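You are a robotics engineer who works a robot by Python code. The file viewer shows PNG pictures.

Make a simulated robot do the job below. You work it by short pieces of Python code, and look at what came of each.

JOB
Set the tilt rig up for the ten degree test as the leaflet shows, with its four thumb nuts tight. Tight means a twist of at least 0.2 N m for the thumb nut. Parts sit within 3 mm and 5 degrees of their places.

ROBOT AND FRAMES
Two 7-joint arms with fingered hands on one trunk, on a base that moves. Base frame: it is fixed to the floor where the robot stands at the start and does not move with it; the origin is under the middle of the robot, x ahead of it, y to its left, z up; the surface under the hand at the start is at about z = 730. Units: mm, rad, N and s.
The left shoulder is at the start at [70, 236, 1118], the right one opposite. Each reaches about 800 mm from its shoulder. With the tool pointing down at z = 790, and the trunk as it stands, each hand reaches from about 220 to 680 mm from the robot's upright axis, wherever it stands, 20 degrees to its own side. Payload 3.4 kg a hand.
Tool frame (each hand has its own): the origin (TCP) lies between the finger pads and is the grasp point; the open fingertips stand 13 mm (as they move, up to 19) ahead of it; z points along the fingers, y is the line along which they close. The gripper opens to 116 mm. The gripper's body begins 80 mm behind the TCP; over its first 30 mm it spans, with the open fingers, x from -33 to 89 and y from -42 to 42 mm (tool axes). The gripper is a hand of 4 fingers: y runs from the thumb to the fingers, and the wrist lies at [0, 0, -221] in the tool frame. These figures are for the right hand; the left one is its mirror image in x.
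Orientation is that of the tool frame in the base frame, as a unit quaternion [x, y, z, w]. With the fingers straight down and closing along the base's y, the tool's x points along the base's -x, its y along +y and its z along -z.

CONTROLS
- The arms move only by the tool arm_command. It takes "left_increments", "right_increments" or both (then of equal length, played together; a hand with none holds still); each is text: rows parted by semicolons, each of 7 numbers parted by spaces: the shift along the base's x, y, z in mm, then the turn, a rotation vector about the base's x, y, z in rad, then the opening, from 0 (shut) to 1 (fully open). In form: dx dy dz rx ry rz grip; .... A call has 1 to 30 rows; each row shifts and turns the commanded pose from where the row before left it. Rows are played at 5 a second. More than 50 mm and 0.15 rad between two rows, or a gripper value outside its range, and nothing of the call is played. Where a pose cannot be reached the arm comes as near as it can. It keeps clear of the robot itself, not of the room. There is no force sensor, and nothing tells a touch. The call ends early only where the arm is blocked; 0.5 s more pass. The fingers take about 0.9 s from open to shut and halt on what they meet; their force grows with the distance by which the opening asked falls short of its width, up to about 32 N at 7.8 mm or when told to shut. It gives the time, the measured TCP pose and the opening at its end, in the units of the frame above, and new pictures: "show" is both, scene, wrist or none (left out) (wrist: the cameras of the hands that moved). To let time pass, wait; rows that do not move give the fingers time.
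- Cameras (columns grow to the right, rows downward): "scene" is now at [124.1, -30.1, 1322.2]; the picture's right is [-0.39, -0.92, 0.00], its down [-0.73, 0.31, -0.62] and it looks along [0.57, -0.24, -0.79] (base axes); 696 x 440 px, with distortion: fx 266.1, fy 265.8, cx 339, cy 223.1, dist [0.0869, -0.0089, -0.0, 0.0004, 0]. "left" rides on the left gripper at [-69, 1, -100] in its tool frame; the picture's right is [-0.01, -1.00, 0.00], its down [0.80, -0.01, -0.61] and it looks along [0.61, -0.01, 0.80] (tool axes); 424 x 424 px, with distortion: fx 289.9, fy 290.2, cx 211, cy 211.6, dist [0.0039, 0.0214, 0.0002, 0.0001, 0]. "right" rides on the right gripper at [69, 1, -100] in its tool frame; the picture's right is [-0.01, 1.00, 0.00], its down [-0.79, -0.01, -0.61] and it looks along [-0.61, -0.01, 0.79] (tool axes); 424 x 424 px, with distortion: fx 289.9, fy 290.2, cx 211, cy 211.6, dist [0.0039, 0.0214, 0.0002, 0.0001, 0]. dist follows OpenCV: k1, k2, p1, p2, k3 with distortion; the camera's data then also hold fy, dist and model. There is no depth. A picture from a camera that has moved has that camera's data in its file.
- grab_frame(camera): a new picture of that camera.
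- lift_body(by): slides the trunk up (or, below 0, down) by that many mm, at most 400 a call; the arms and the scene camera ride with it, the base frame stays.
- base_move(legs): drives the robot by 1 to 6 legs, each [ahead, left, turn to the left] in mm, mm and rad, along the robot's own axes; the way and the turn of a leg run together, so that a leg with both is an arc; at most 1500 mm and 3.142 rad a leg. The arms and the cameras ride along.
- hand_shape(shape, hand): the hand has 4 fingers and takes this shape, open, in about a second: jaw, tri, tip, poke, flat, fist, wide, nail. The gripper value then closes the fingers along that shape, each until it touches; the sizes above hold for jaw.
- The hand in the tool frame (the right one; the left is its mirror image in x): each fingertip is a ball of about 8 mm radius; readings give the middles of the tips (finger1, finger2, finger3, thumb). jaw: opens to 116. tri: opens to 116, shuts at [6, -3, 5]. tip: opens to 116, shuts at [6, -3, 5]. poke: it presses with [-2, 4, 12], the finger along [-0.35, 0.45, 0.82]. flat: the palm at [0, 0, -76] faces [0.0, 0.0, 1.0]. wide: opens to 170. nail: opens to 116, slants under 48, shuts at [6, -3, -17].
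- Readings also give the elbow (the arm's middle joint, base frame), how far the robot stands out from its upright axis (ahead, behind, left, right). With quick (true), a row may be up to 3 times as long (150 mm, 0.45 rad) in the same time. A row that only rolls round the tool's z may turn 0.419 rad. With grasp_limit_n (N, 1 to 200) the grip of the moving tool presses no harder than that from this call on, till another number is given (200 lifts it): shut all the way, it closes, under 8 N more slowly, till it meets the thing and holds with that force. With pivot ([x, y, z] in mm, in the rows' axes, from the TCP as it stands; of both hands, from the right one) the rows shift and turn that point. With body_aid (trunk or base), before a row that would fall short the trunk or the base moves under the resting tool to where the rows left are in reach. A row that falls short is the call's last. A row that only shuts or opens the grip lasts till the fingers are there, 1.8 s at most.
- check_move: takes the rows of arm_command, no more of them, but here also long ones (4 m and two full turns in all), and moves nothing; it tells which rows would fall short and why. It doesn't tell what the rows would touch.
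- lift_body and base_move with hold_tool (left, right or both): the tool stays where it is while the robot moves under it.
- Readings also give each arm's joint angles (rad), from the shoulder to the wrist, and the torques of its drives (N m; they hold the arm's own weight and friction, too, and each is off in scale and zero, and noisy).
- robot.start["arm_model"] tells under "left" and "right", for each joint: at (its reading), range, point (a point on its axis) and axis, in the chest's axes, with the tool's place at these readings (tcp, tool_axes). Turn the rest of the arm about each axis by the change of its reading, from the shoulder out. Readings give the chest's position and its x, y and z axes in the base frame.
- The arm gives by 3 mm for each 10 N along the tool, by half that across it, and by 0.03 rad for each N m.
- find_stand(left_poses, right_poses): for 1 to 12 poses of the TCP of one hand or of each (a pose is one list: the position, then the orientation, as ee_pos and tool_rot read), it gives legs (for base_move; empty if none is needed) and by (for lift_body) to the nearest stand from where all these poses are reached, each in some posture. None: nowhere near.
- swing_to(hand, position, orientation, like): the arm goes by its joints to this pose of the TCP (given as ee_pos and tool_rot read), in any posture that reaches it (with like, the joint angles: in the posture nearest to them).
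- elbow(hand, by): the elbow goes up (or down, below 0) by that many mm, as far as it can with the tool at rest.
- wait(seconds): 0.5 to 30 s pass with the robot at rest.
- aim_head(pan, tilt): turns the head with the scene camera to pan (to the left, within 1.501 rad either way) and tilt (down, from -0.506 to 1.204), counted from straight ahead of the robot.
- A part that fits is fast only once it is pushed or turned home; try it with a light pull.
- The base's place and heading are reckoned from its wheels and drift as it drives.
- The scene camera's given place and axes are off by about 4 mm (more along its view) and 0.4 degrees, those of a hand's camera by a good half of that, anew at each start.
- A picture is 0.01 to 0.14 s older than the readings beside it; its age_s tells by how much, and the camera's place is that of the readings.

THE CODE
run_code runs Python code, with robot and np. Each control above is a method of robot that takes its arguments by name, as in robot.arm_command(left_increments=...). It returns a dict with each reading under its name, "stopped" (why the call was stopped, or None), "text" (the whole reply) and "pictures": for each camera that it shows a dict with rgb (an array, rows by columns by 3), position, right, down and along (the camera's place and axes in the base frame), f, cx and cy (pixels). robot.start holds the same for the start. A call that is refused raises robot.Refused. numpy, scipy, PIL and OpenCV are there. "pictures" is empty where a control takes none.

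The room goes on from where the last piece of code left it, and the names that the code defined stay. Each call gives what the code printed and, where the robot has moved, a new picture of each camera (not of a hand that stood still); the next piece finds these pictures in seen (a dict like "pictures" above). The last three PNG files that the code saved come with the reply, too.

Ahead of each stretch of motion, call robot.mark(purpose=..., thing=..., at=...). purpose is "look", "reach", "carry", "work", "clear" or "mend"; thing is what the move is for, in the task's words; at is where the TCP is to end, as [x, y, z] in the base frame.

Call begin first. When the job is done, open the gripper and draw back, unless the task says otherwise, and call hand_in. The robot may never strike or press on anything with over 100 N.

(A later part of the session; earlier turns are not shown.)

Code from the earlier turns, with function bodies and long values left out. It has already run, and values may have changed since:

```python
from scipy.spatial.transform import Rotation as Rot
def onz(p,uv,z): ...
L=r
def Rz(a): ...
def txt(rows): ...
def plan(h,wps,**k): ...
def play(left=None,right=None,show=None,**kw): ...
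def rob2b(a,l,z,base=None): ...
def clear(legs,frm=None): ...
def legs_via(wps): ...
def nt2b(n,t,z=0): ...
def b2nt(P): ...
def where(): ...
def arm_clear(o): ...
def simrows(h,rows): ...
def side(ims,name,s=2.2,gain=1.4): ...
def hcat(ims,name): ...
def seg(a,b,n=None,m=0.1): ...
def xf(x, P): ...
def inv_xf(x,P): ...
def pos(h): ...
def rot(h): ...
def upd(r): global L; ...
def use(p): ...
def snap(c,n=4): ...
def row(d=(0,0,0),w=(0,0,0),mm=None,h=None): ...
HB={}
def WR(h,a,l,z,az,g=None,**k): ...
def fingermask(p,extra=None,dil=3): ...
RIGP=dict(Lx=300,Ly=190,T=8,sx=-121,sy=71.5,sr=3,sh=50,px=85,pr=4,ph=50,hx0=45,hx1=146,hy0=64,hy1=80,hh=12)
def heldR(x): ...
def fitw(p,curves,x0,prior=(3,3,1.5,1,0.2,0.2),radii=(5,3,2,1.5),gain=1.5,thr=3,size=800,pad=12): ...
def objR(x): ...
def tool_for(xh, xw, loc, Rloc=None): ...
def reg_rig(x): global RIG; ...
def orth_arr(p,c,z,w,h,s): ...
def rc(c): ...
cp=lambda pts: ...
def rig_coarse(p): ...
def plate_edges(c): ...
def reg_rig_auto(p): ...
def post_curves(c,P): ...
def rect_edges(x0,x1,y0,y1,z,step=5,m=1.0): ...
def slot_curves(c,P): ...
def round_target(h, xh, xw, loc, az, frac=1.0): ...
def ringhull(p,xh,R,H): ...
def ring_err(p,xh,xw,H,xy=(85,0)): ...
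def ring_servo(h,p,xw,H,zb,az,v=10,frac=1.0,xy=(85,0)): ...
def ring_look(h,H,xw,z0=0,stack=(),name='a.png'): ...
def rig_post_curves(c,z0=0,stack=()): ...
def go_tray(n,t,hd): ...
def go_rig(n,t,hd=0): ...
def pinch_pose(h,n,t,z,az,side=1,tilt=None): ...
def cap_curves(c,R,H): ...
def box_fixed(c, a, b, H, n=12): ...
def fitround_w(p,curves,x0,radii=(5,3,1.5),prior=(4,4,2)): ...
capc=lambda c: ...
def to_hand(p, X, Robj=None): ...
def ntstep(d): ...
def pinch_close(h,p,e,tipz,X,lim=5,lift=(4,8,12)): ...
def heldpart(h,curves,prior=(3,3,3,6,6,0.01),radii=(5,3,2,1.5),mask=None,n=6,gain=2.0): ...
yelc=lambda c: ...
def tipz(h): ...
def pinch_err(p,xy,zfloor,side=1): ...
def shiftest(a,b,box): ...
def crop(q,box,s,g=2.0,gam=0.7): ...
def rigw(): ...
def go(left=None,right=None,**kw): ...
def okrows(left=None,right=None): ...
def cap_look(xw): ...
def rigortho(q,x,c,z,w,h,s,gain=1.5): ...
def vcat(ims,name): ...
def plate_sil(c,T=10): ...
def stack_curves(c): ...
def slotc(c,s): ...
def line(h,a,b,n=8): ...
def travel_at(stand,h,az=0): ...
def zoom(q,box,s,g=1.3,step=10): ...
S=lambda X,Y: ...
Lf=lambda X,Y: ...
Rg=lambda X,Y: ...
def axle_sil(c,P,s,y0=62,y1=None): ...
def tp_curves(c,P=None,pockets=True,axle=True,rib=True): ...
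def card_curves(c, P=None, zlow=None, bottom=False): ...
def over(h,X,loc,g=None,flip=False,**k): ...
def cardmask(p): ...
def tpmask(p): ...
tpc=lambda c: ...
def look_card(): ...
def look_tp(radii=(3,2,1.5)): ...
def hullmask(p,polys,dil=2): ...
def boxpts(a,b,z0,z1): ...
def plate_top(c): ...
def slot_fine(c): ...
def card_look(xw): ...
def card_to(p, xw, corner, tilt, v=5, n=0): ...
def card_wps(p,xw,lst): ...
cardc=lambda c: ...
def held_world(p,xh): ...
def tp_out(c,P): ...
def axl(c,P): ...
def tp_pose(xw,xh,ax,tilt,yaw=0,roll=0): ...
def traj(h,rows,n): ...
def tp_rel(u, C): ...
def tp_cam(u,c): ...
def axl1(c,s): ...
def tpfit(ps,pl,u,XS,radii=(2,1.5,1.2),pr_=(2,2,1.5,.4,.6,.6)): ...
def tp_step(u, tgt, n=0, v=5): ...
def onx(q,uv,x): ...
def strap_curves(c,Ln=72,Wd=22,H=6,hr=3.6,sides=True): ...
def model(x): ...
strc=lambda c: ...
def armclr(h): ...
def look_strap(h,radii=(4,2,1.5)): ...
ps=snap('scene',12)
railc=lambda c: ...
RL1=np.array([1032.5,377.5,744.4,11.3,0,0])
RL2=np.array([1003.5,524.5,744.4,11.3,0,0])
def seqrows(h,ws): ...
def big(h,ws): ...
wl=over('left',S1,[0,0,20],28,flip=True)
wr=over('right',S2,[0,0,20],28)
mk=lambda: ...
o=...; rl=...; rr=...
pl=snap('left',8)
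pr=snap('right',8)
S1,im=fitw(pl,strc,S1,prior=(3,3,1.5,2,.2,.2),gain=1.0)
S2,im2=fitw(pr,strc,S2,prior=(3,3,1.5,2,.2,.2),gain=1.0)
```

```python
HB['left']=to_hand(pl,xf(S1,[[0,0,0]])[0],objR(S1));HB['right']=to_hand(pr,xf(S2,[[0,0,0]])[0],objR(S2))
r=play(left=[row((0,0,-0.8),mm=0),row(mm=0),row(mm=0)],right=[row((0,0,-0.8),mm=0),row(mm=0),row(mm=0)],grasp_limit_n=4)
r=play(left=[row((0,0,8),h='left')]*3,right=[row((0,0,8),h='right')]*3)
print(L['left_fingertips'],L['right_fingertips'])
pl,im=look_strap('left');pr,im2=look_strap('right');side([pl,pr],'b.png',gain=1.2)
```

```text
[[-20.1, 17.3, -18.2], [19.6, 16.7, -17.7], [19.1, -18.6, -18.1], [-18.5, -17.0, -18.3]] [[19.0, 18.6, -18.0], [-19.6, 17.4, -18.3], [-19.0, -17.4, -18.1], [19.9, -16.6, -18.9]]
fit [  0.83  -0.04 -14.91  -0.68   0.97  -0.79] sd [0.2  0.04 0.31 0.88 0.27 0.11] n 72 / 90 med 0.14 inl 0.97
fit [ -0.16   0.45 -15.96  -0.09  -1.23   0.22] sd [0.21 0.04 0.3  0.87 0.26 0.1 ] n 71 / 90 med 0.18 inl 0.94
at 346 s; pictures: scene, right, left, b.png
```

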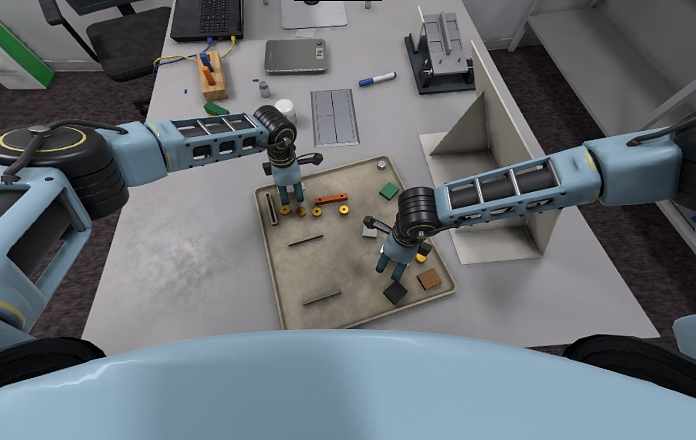

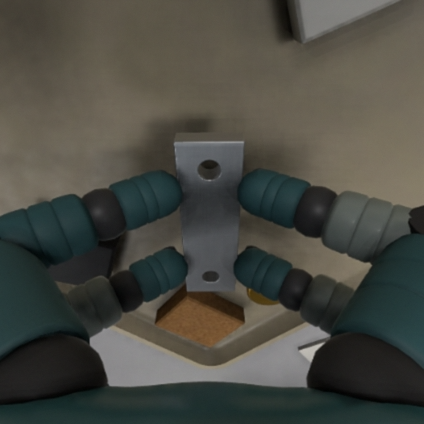

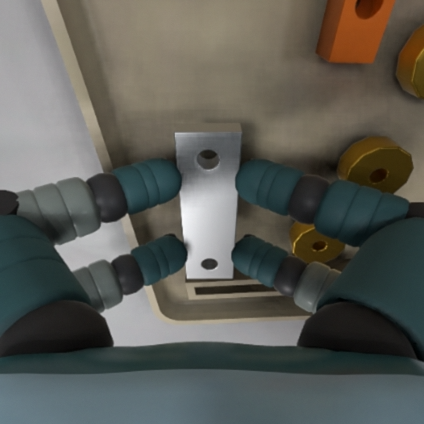

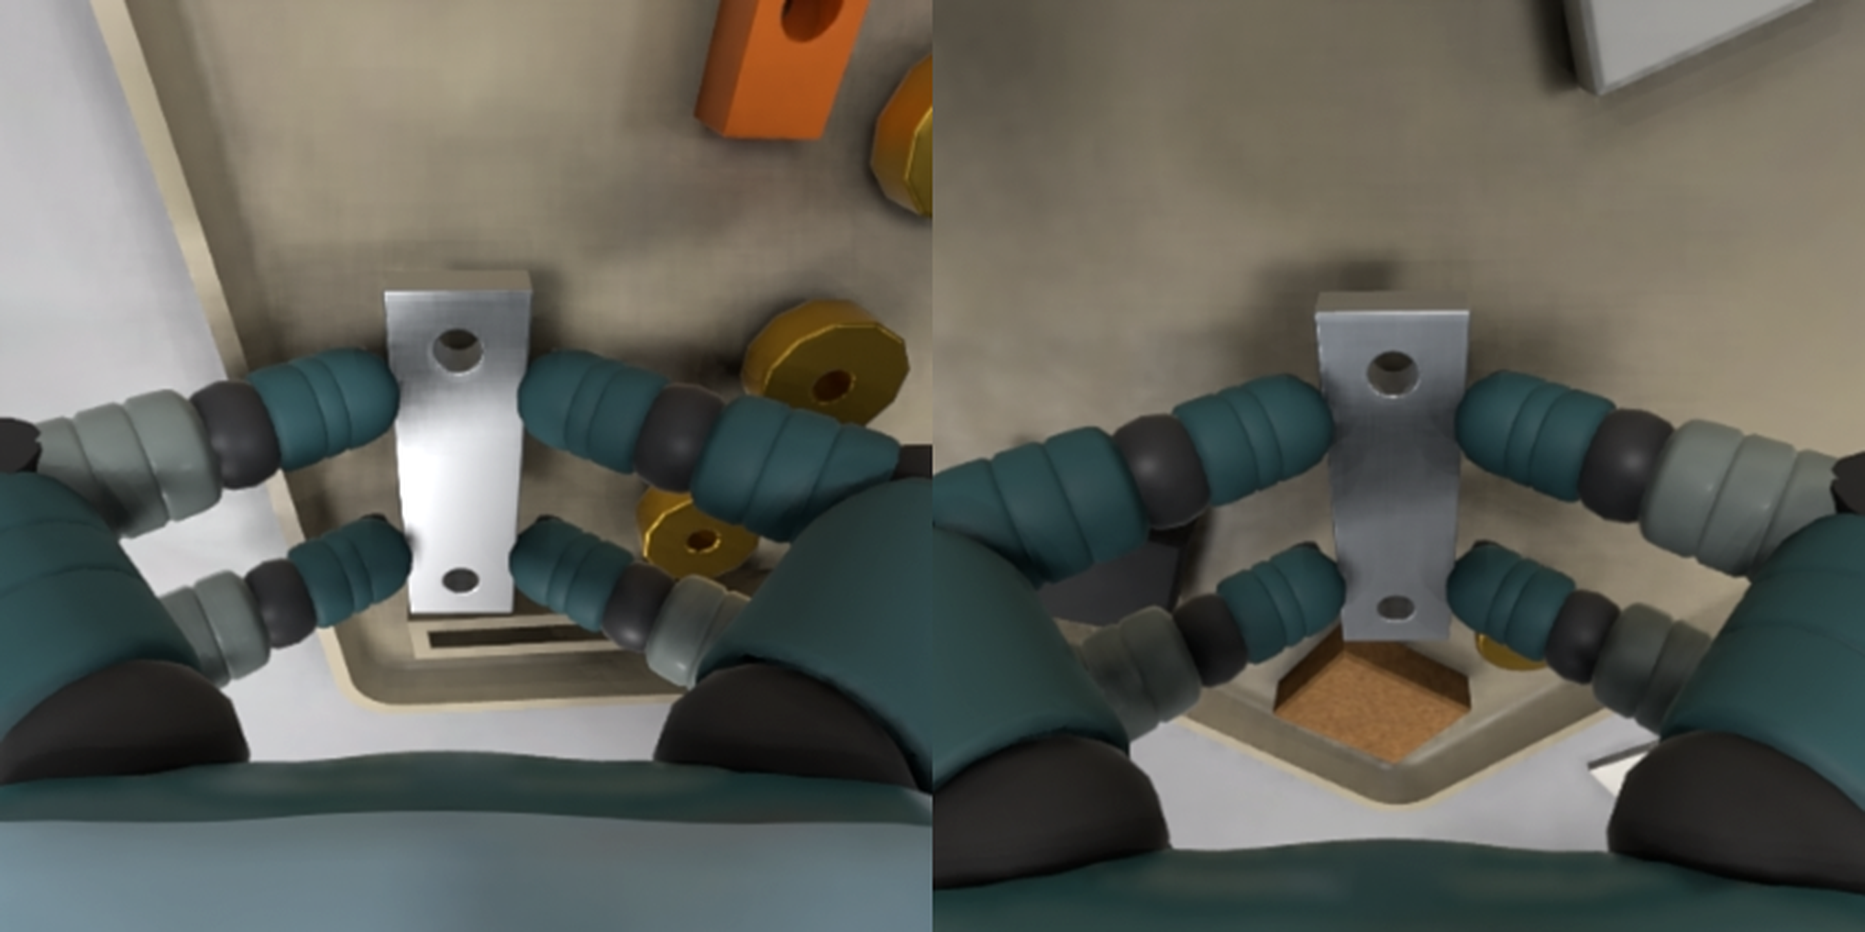

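```python
pL,RL_=tool_for(HB['left'],RL1,[0,0,21]);pR,RR_=tool_for(HB['right'],RL2,[0,0,21])
robot.mark(purpose='mend',thing='straps',at=list(map(float,pL-[0,0,13])))
r=go(plan('left',[dict(p=pL,R=RL_,v=15)]),plan('right',[dict(p=pR,R=RR_,v=18)]))
print(L['left_fingertips'],L['right_fingertips'])
pl,im=look_strap('left');pr,im2=look_strap('right');side([pl,pr],'b.png',gain=1.3)
```

```text
[[-20.1, 17.3, -18.2], [19.6, 16.7, -17.7], [19.1, -18.6, -18.1], [-18.5, -17.0, -18.3]] [[19.0, 18.6, -18.0], [-19.6, 17.4, -18.3], [-19.0, -17.4, -18.1], [19.9, -16.6, -18.9]]
fit [  0.83   0.07 -14.62   0.72   1.25  -0.87] sd [0.23 0.05 0.34 1.14 0.32 0.11] n 70 / 90 med 0.21 inl 0.91
fit [ -0.5    0.73 -15.65   0.64  -0.92   0.38] sd [0.25 0.05 0.36 0.81 0.31 0.11] n 72 / 90 med 0.19 inl 0.72
at 349 s; pictures: scene, right, left, b.png
```

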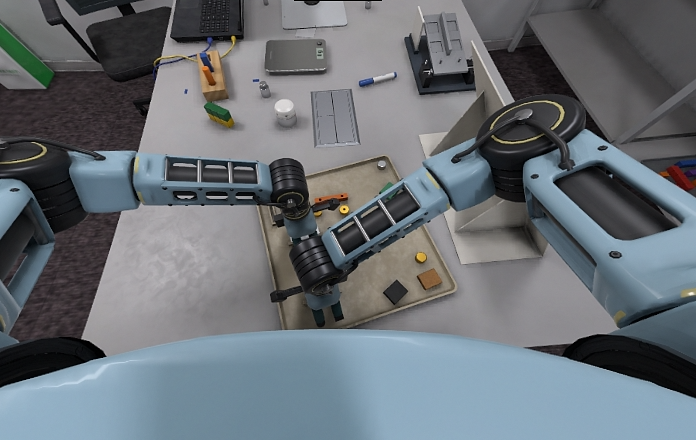

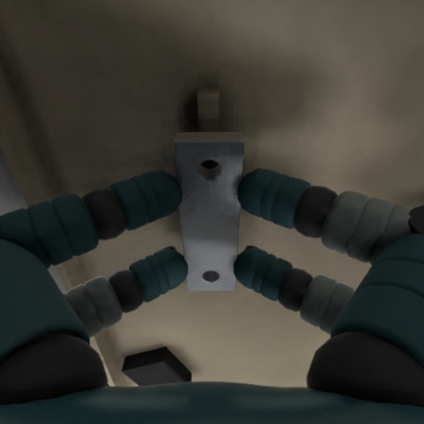

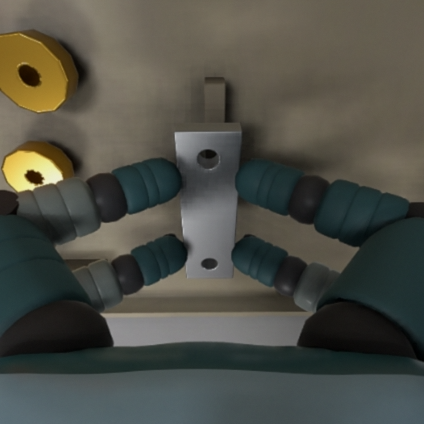

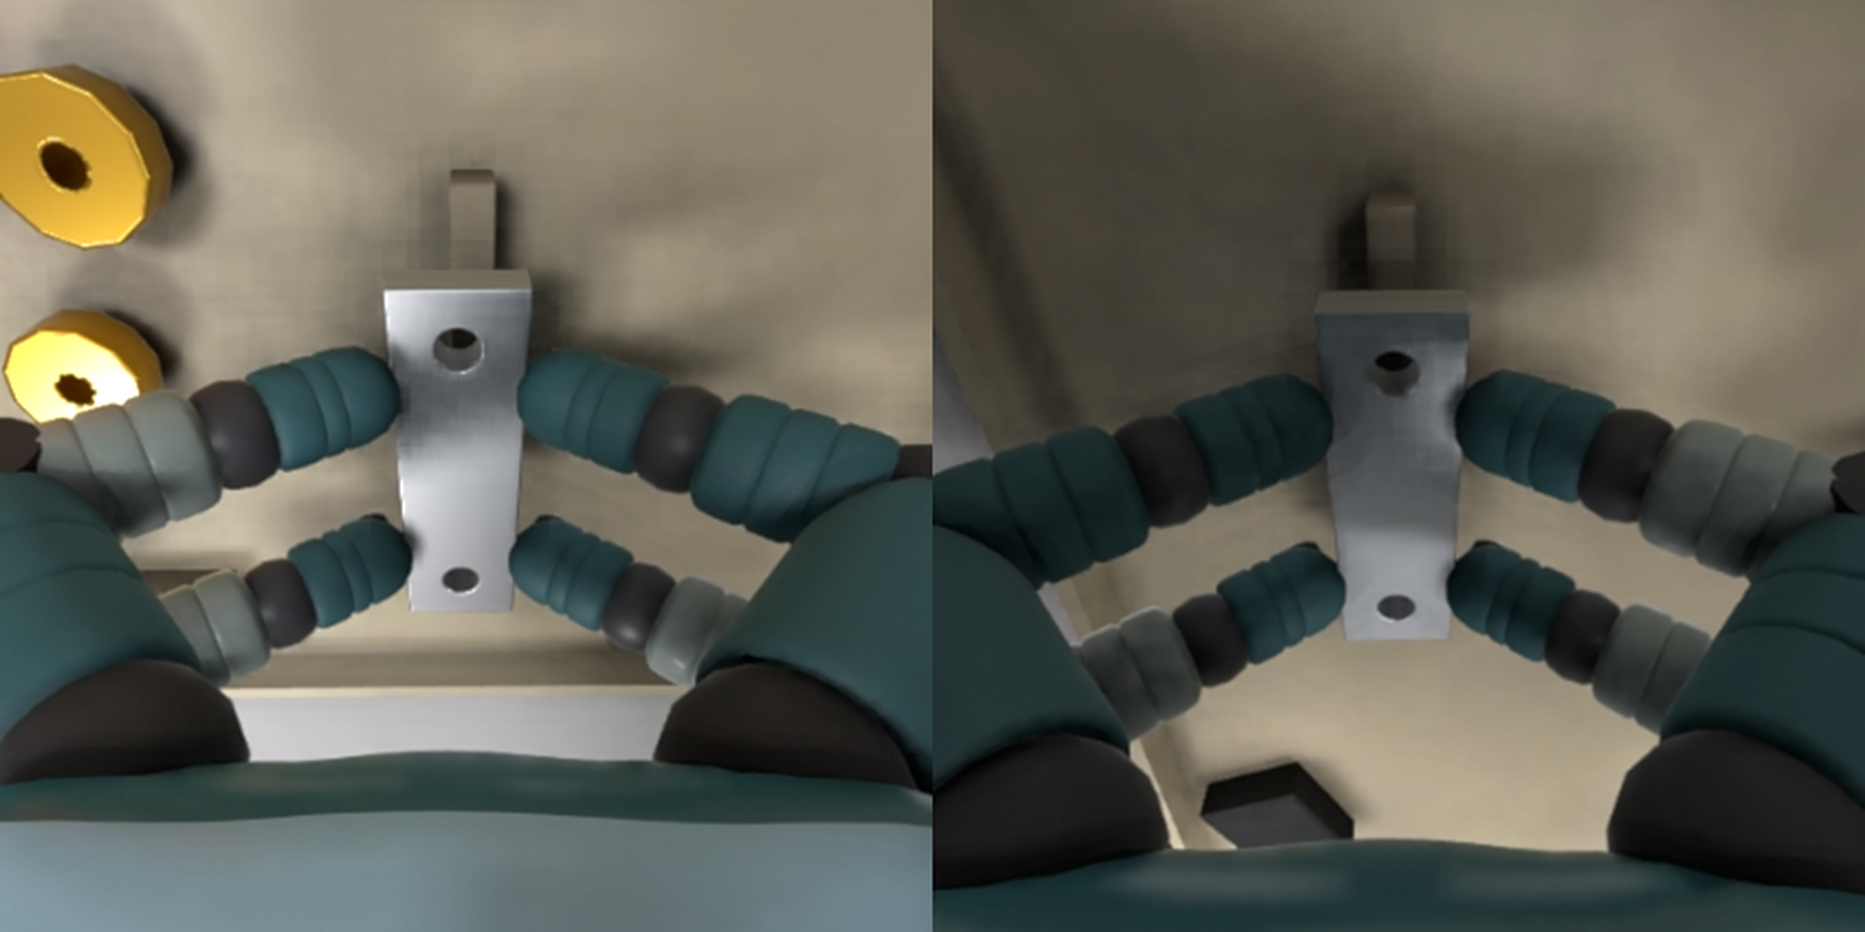

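```python
def inobj(p,xh,X): return heldR(xh).T@(p['tR'].inv().apply(X-p['tp'])-xh[:3])
dd={}
for h,q,uv in (('left',pl,[(472.5/2.2-.5,190/2.2),(473/2.2-.5,265/2.2)]),('right',pr,[(458/2.2-.5,212/2.2),(459/2.2-.5,285/2.2)])):
    A=onz(q,uv,744.4);o=np.array([inobj(q,HB[h],a) for a in A]);print(h,o.round(1),np.linalg.norm(np.diff(onz(q,[(450/2.2,200/2.2),(495/2.2,200/2.2)],744.4),axis=0)))
    Ro=q['tR']*Rot.from_matrix(heldR(HB[h]));top=(q['tp']+q['tR'].apply(HB[h][:3]))[2];print('  bottom over rail',top-8-744.4)
    dd[h]=(Ro.apply([0,o[:,1].mean(),0])*[1,1,0],top-8-744.4)
print(dd)
```

```text
left [[-44.9   2.2 -21. ]
 [-32.3   2.3 -21. ]] 7.601935840149013
  bottom over rail 13.005951076276915
right [[ 44.4   0.5 -19.6]
 [ 32.5   0.5 -19.5]] 7.062171096865495
  bottom over rail 11.339326100438939
{'left': (array([0.46, 2.24, 0.  ]), np.float64(13.005951076276915)), 'right': (array([0.1 , 0.48, 0.  ]), np.float64(11.339326100438939))}
at 349 s; pictures: none, as the robot has not moved
```

```python
mk=lambda h:[row(dd[h][0]+[0,0,-4],h=h),row((0,0,-(dd[h][1]-4)/2-0.5),h=h),row((0,0,-(dd[h][1]-4)/2),h=h)]
r=play(left=mk('left'),right=mk('right'))
pl,im=look_strap('left');pr,im2=look_strap('right')
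for h,q in (('left',pl),('right',pr)): print(h,'bottom',(q['tp']+q['tR'].apply(HB[h][:3]))[2]-8)
hcat([zoom(pl,(140,70,280,290),4.5,1.2,20),zoom(pr,(140,80,280,300),4.5,2.0,20)],'b.png')
```

```text
fit [  0.56   0.01 -14.96  -0.76   0.83  -0.84] sd [0.22 0.04 0.33 0.83 0.29 0.11] n 70 / 90 med 0.14 inl 0.93
fit [  0.37   0.57 -16.7    0.11  -1.15   0.14] sd [0.24 0.04 0.34 0.78 0.3  0.11] n 70 / 90 med 0.15 inl 0.87
left bottom 744.4954761008331
right bottom 744.7977201101558
at 350 s; pictures: scene, right, left, b.png
```

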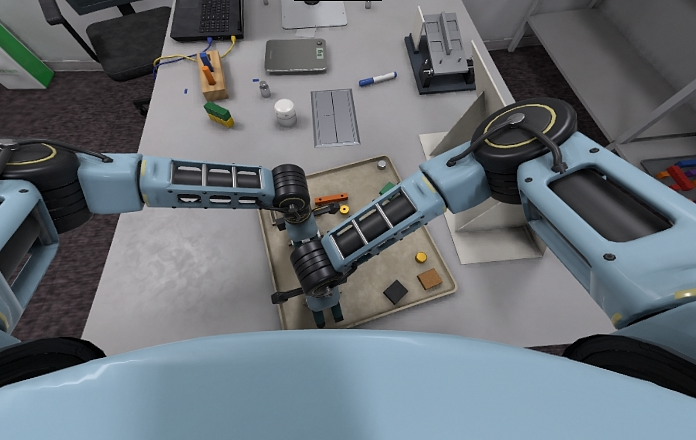

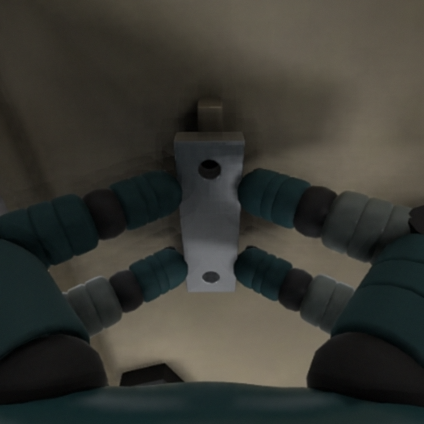

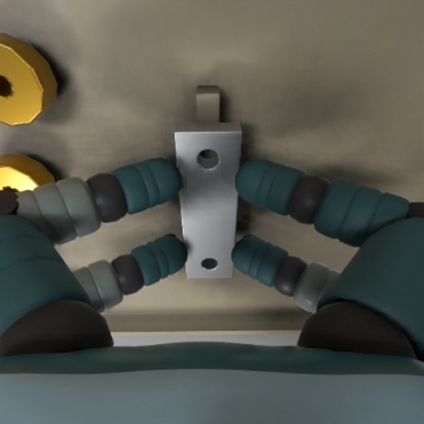

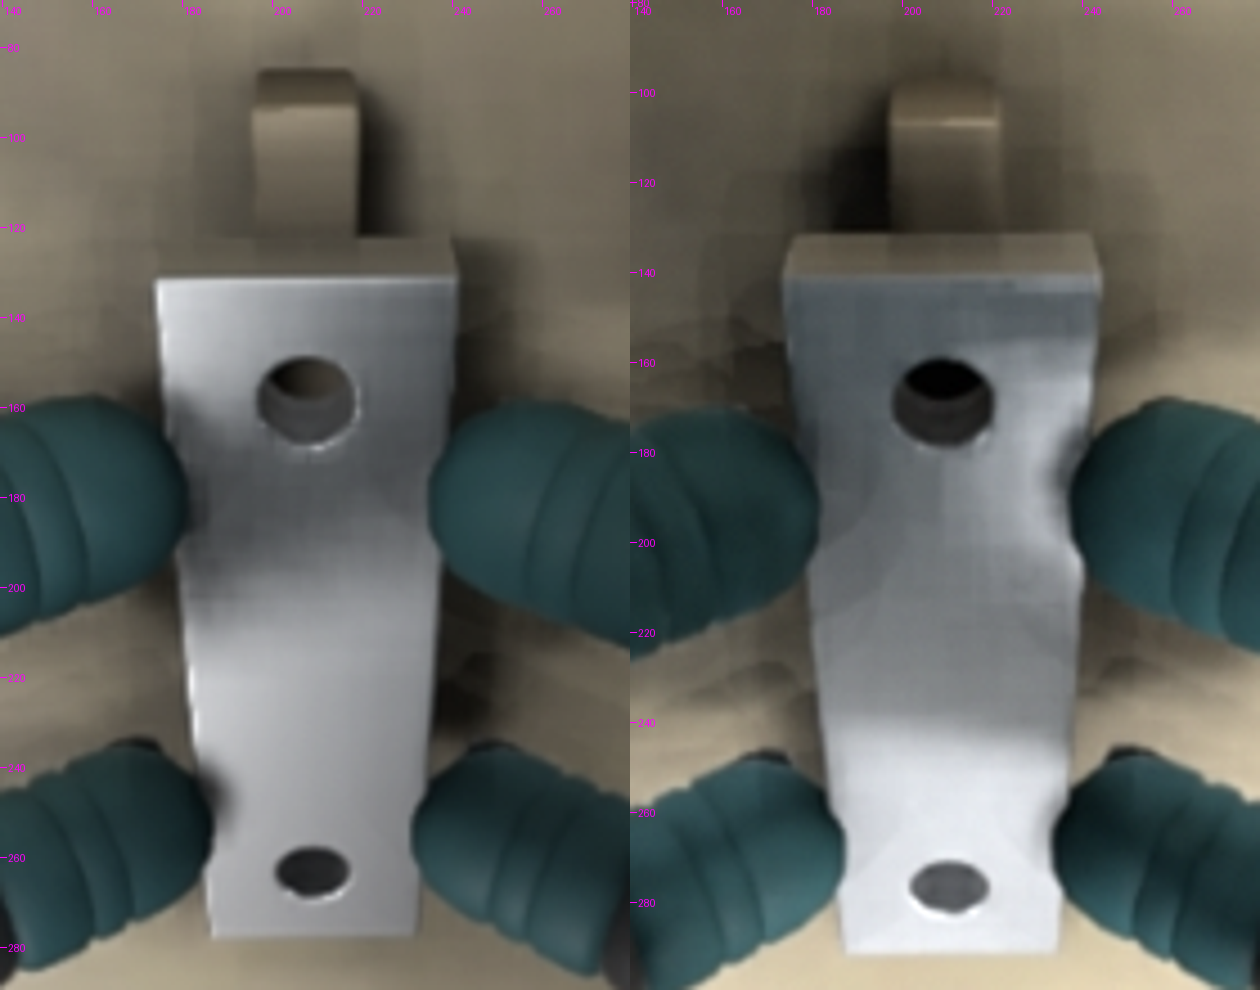

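```python
ux=objR(RL1).apply([1,0,0])
mk=lambda h,dz,dx:[row((0,0,-0.5),mm=30),row(mm=30),row(mm=30),row(ux*dx/2+[0,0,-dz/2],mm=30),row(ux*dx/2+[0,0,-dz/2],mm=30)]
r=play(left=mk('left',5.2,7.5),right=mk('right',3.8,7.2))
HB['left'][[0,2]]=[-7,-20];HB['right'][[0,2]]=[-7,-20]
pl,im=look_strap('left',(6,4,2,1.5));pr,im2=look_strap('right',(6,4,2,1.5));print(L['left_fingertips'],L['right_fingertips'])
hcat([im,im2],'a.png');side([pl,pr],'b.png',gain=1.3)
```

```text
fit [ -7.11  -0.77 -19.25  -0.84   1.56  -0.79] sd [0.13 0.03 0.22 0.84 0.23 0.09] n 90 / 90 med 0.16 inl 1.0
fit [ -7.4    0.13 -21.01  -0.41  -1.6    0.04] sd [0.2  0.04 0.22 0.75 0.19 0.09] n 89 / 90 med 0.15 inl 0.93
[[-19.0, 23.2, -18.2], [18.8, 22.5, -18.0], [19.5, -21.8, -18.1], [-19.5, -22.9, -18.0]] [[19.7, 22.8, -17.5], [-19.8, 21.0, -17.9], [-19.2, -23.0, -17.8], [18.9, -22.2, -18.0]]
at 353 s; pictures: scene, right, left, a.png, b.png
```

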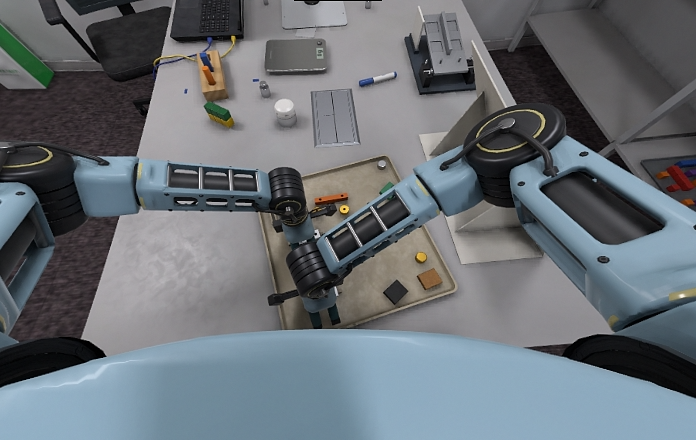

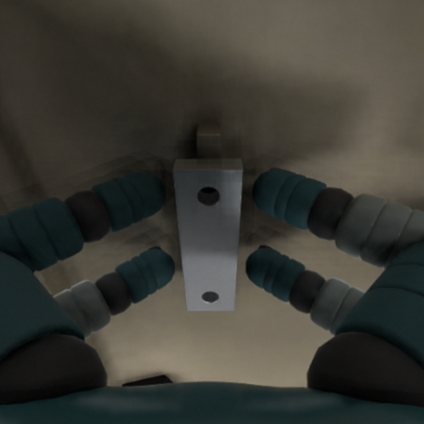

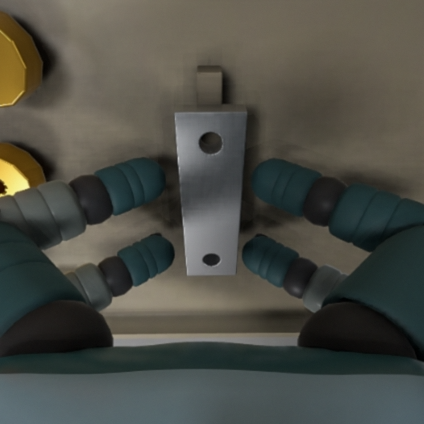

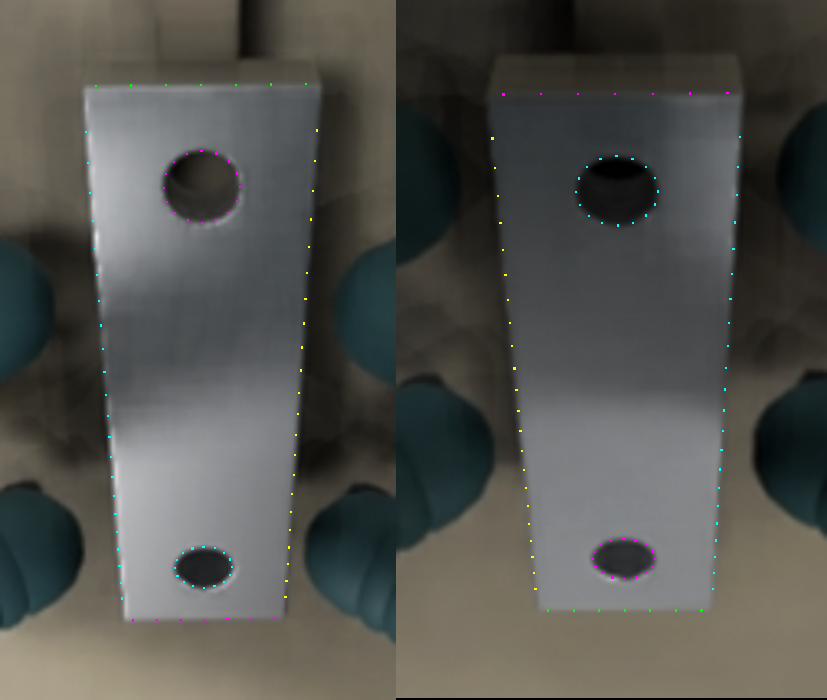

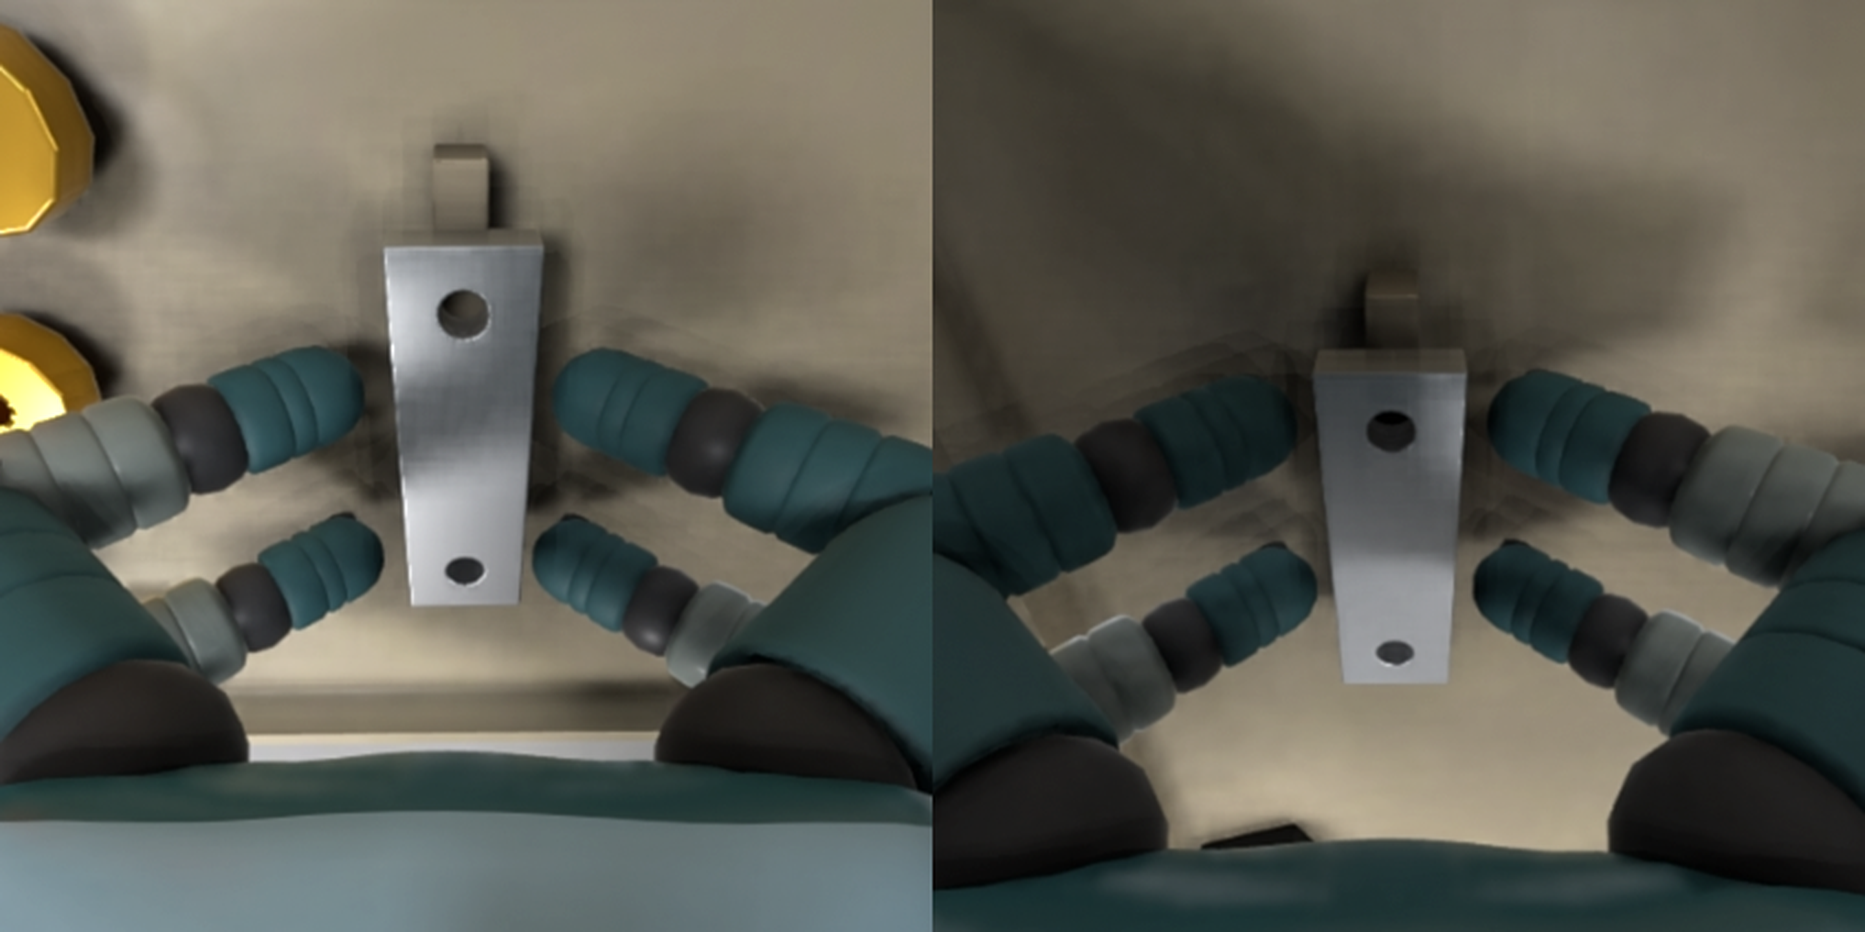

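```python
r=play(left=[row((0,0,-0.4),mm=0),row(mm=0),row(mm=0)],right=[row((0,0,0.3),mm=0),row(mm=0),row(mm=0)],grasp_limit_n=6)
robot.mark(purpose='carry',thing='straps',at=list(map(float,rob2b(400,200,1065))))
r=play(left=[row((0,0,dz),h='left') for dz in (6,8,12)],right=[row((0,0,dz),h='right') for dz in (6,8,12)])
pl,im=look_strap('left');pr,im2=look_strap('right');print(L['left_fingertips'],L['right_fingertips'])
hcat([zoom(pl,(140,90,280,290),5,1.2,20),zoom(pr,(140,130,280,330),5,1.8,20)],'b.png')
```

```text
fit [ -6.89   0.77 -19.41  -1.29   2.03  -0.7 ] sd [0.17 0.05 0.28 0.94 0.29 0.11] n 73 / 90 med 0.23 inl 0.86
fit [ -7.18   0.4  -21.85  -0.49  -1.09  -0.18] sd [0.32 0.04 0.37 0.81 0.3  0.12] n 71 / 90 med 0.17 inl 0.89
[[-19.1, 16.9, -18.3], [18.9, 17.4, -18.2], [18.7, -17.2, -18.0], [-19.7, -15.8, -18.1]] [[19.4, 16.9, -17.9], [-19.2, 17.0, -18.0], [-19.1, -16.6, -18.3], [19.5, -16.8, -18.2]]
at 355 s; pictures: scene, right, left, b.png
```

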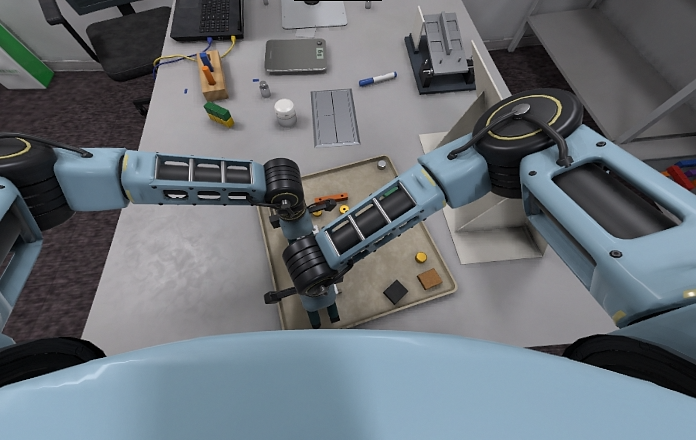

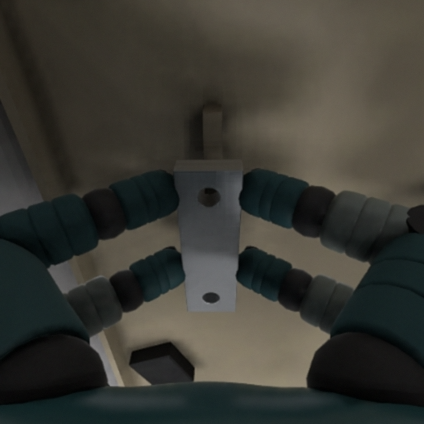

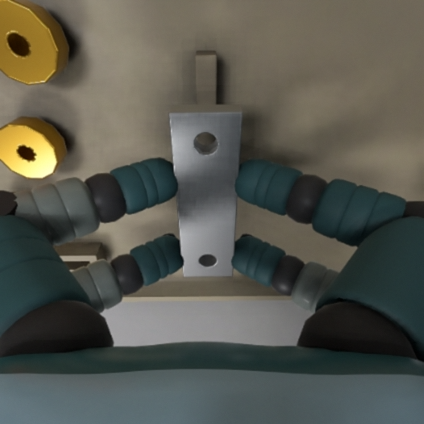

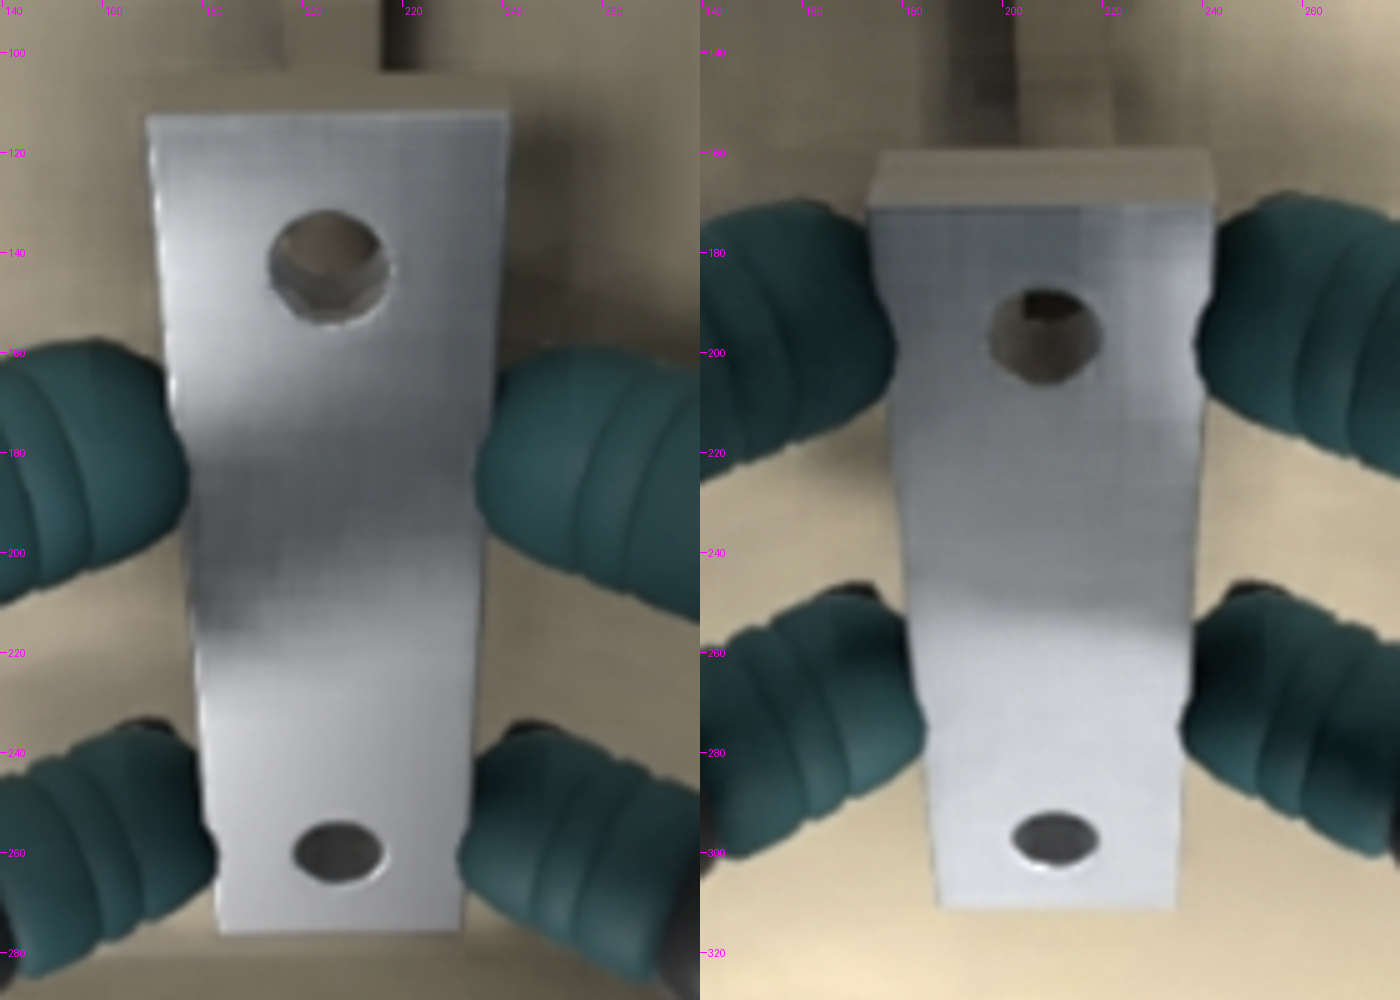

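```python
h0={h:HB[h].copy() for h in HB}
r=play(left=[row((0,0,dz),h='left') for dz in (15,25,20)],right=[row((0,0,dz),h='right') for dz in (15,25,20)])
pl,im=look_strap('left');pr,im2=look_strap('right')
assert all(abs(HB[h][2]-h0[h][2])<0.7 for h in HB) and L['left_finger_gap']>15 and L['right_finger_gap']>15
rl=plan('left',[WR('left',400,200,1065,-85,v=35)]);rr=plan('right',[dict(p=pos('right')+[0,0,40],v=35),WR('right',400,-200,1065,88,v=35)])
o=simrows('right',rr);r=go(rl,rr)
pl,im=look_strap('left');pr,im2=look_strap('right');print(L['left_finger_gap'],L['right_finger_gap']);hcat([im,im2],'a.png')
```

```text
fit [ -6.84   0.76 -19.5   -0.42   2.08  -0.67] sd [0.22 0.05 0.37 1.12 0.39 0.12] n 72 / 90 med 0.29 inl 0.74
fit [ -7.13   0.39 -21.91  -0.13  -1.1   -0.16] sd [0.26 0.04 0.3  0.79 0.26 0.1 ] n 74 / 90 med 0.14 inl 0.91
right rows 13 err 0.0/0.000 clr 95 q [ 1.96  1.   -1.65  2.06 -1.27  1.69 -2.04] elb [ 523.  591. 1242.]
fit [ -7.58   0.71 -20.63  -0.35   1.08  -0.77] sd [0.17 0.05 0.3  0.86 0.3  0.12] n 71 / 90 med 0.25 inl 0.8
fit [ -7.48   0.43 -21.53   0.58  -1.48  -0.24] sd [0.33 0.04 0.38 1.15 0.32 0.11] n 66 / 90 med 0.21 inl 0.79
18.5 18.6
at 359 s; pictures: scene, right, left, a.png
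```

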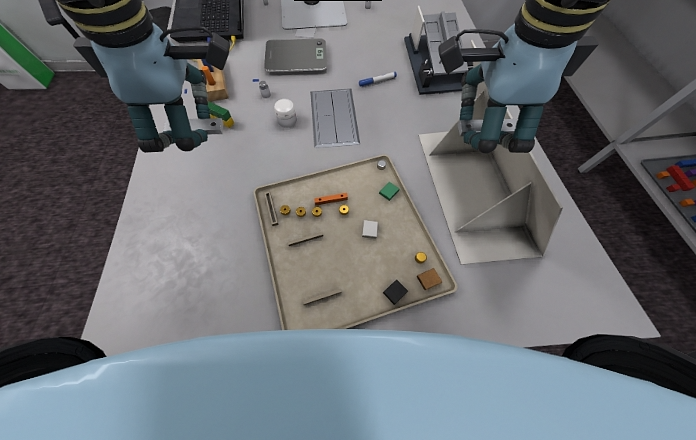

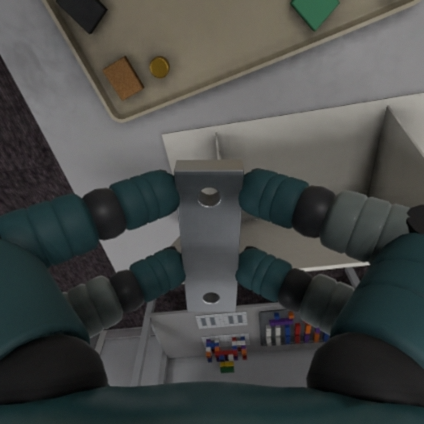

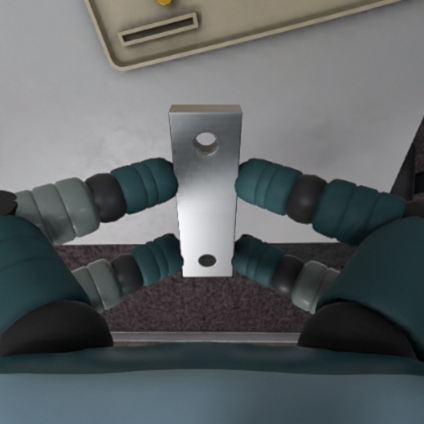

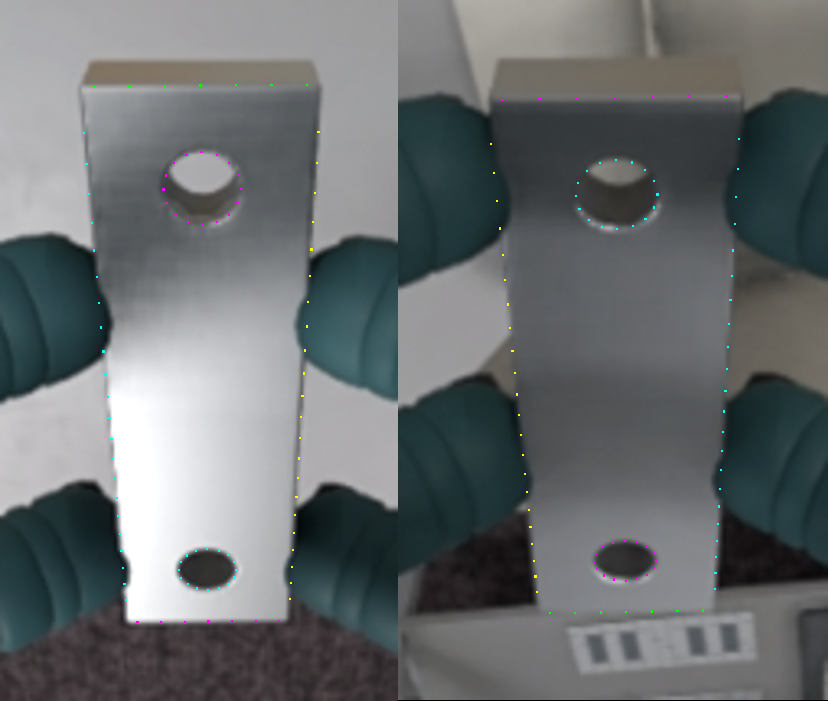

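```python
TREF=orth_arr(snap('scene',8),(930,360),744,480,480,1.0)
print(clear(legs_via([(325,785,-78),(137,-199,0)])))
robot.mark(purpose='carry',thing='straps',at=list(map(float,nt2b(585,-175,790))))
ps=go_rig(115,-225)
zoom(ps,(230,150,480,330),5,1.2,20).save('a.png')
pl,im=look_strap('left');pr,im2=look_strap('right')
```

```text
{'col': 106, 'foot': 95, 'chair': 148, 'chairarm': 188, 'chest': 132}
fit [ -6.33   0.65 -18.81  -2.5    2.64  -0.7 ] sd [0.16 0.05 0.27 1.02 0.29 0.12] n 74 / 90 med 0.3 inl 0.82
fit [ -7.05   0.14 -22.03  -2.49  -1.59   0.01] sd [0.24 0.04 0.28 0.77 0.25 0.11] n 70 / 90 med 0.12 inl 0.96
at 369 s; pictures: scene, right, left, a.png
```

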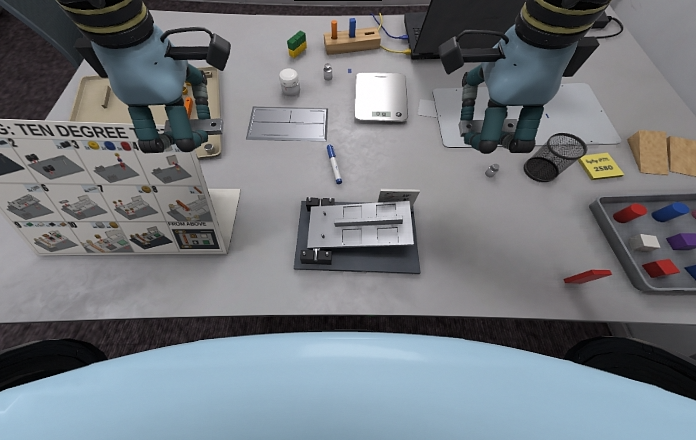

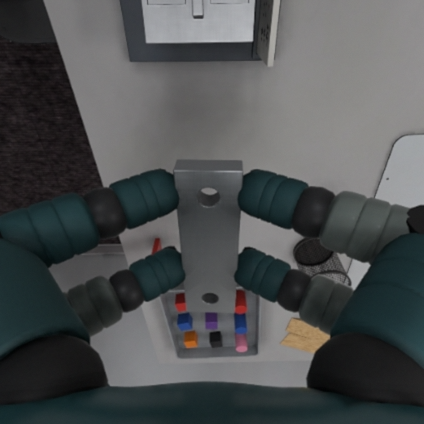

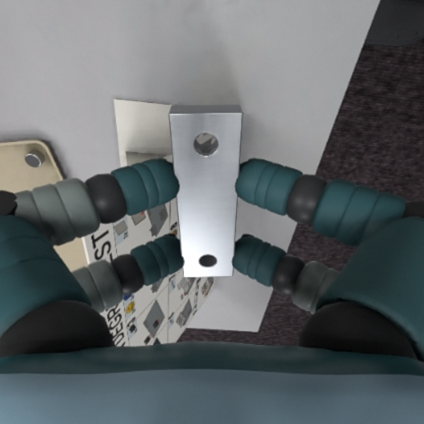

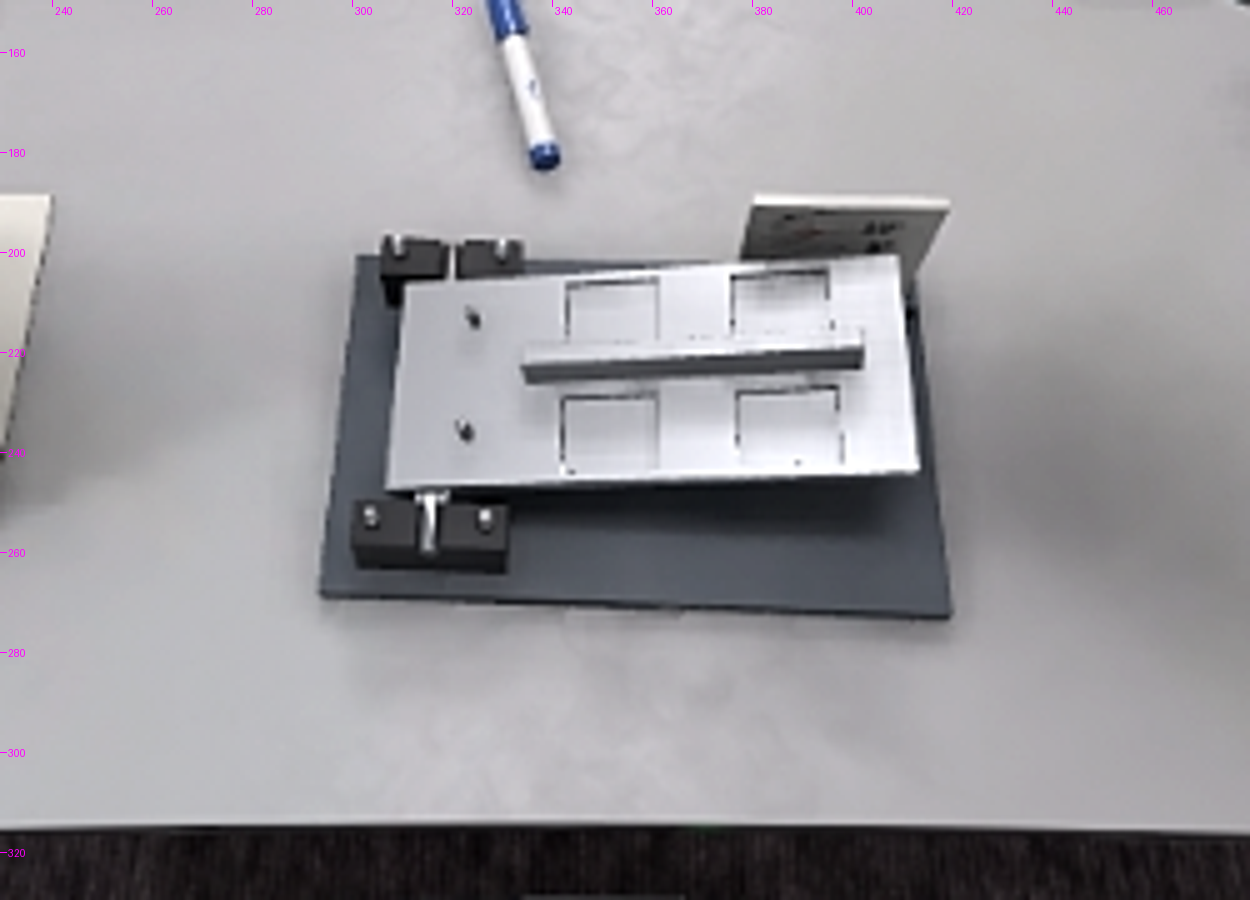

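```python
UTP=np.array([-95.0,-0.3,31.3,10.0,0.25,0])
def rig_scene2(c):
    a_,b_=RIGP['Lx']/2,RIGP['Ly']/2
    out=[seg([-a_,-b_,-10],[a_,-b_,-10],50,0.02),seg([-a_,-b_,0],[-a_,85,0],30,0.03),seg([a_,-b_,0],[a_,0,0],20,0.03)]
    return out+[tp_rel(UTP,C) for C in [seg([-21,-50,0],[-21,50,0],14),seg([219,-50,0],[219,30,0],14),seg([-21,55,0],[60,55,0],10)]]
def reg_rig2(p,x0=None):
    x=rig_coarse(p) if x0 is None else x0;print('coarse',x)
    x,im=fitw(p,rig_scene2,x,prior=(5,5,0.3,2,0.01,0.01),radii=(4,3,2,1.5),gain=1.2);reg_rig(x);print('robot',where());return im
A=b2nt(onz(ps,[(293.5,269),(419.5,272.8)],731.3));yaw=np.degrees(np.arctan2(*(A[1]-A[0])[[1,0]]));c=A.mean(0)+Rz(np.radians(yaw)).apply([0,95,0]);print(c,yaw,np.linalg.norm(A[1]-A[0]),rig_coarse(ps))
im=reg_rig2(ps,np.r_[c[:2],741.3,yaw]);hcat([im],'a.png')
```

```text
[ 534.27 -234.56  731.3 ] -91.16368099782942 302.36756355503974 [ 403.89 -235.53  741.3   -87.5 ]
coarse [ 534.27 -234.56  741.3   -91.16]
fit [ 531.93 -234.32  741.28  -91.55   -0.     -0.  ] sd [0.2  0.17 0.27 0.11 0.01 0.01] n 138 / 138 med 0.14 inl 1.0
reg PSI -0.3917 ORG [-111.59   81.77    0.  ] res [0. 0. 0.]
robot [ 117.92 -220.01   -0.02]
at 369 s; pictures: a.png
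```

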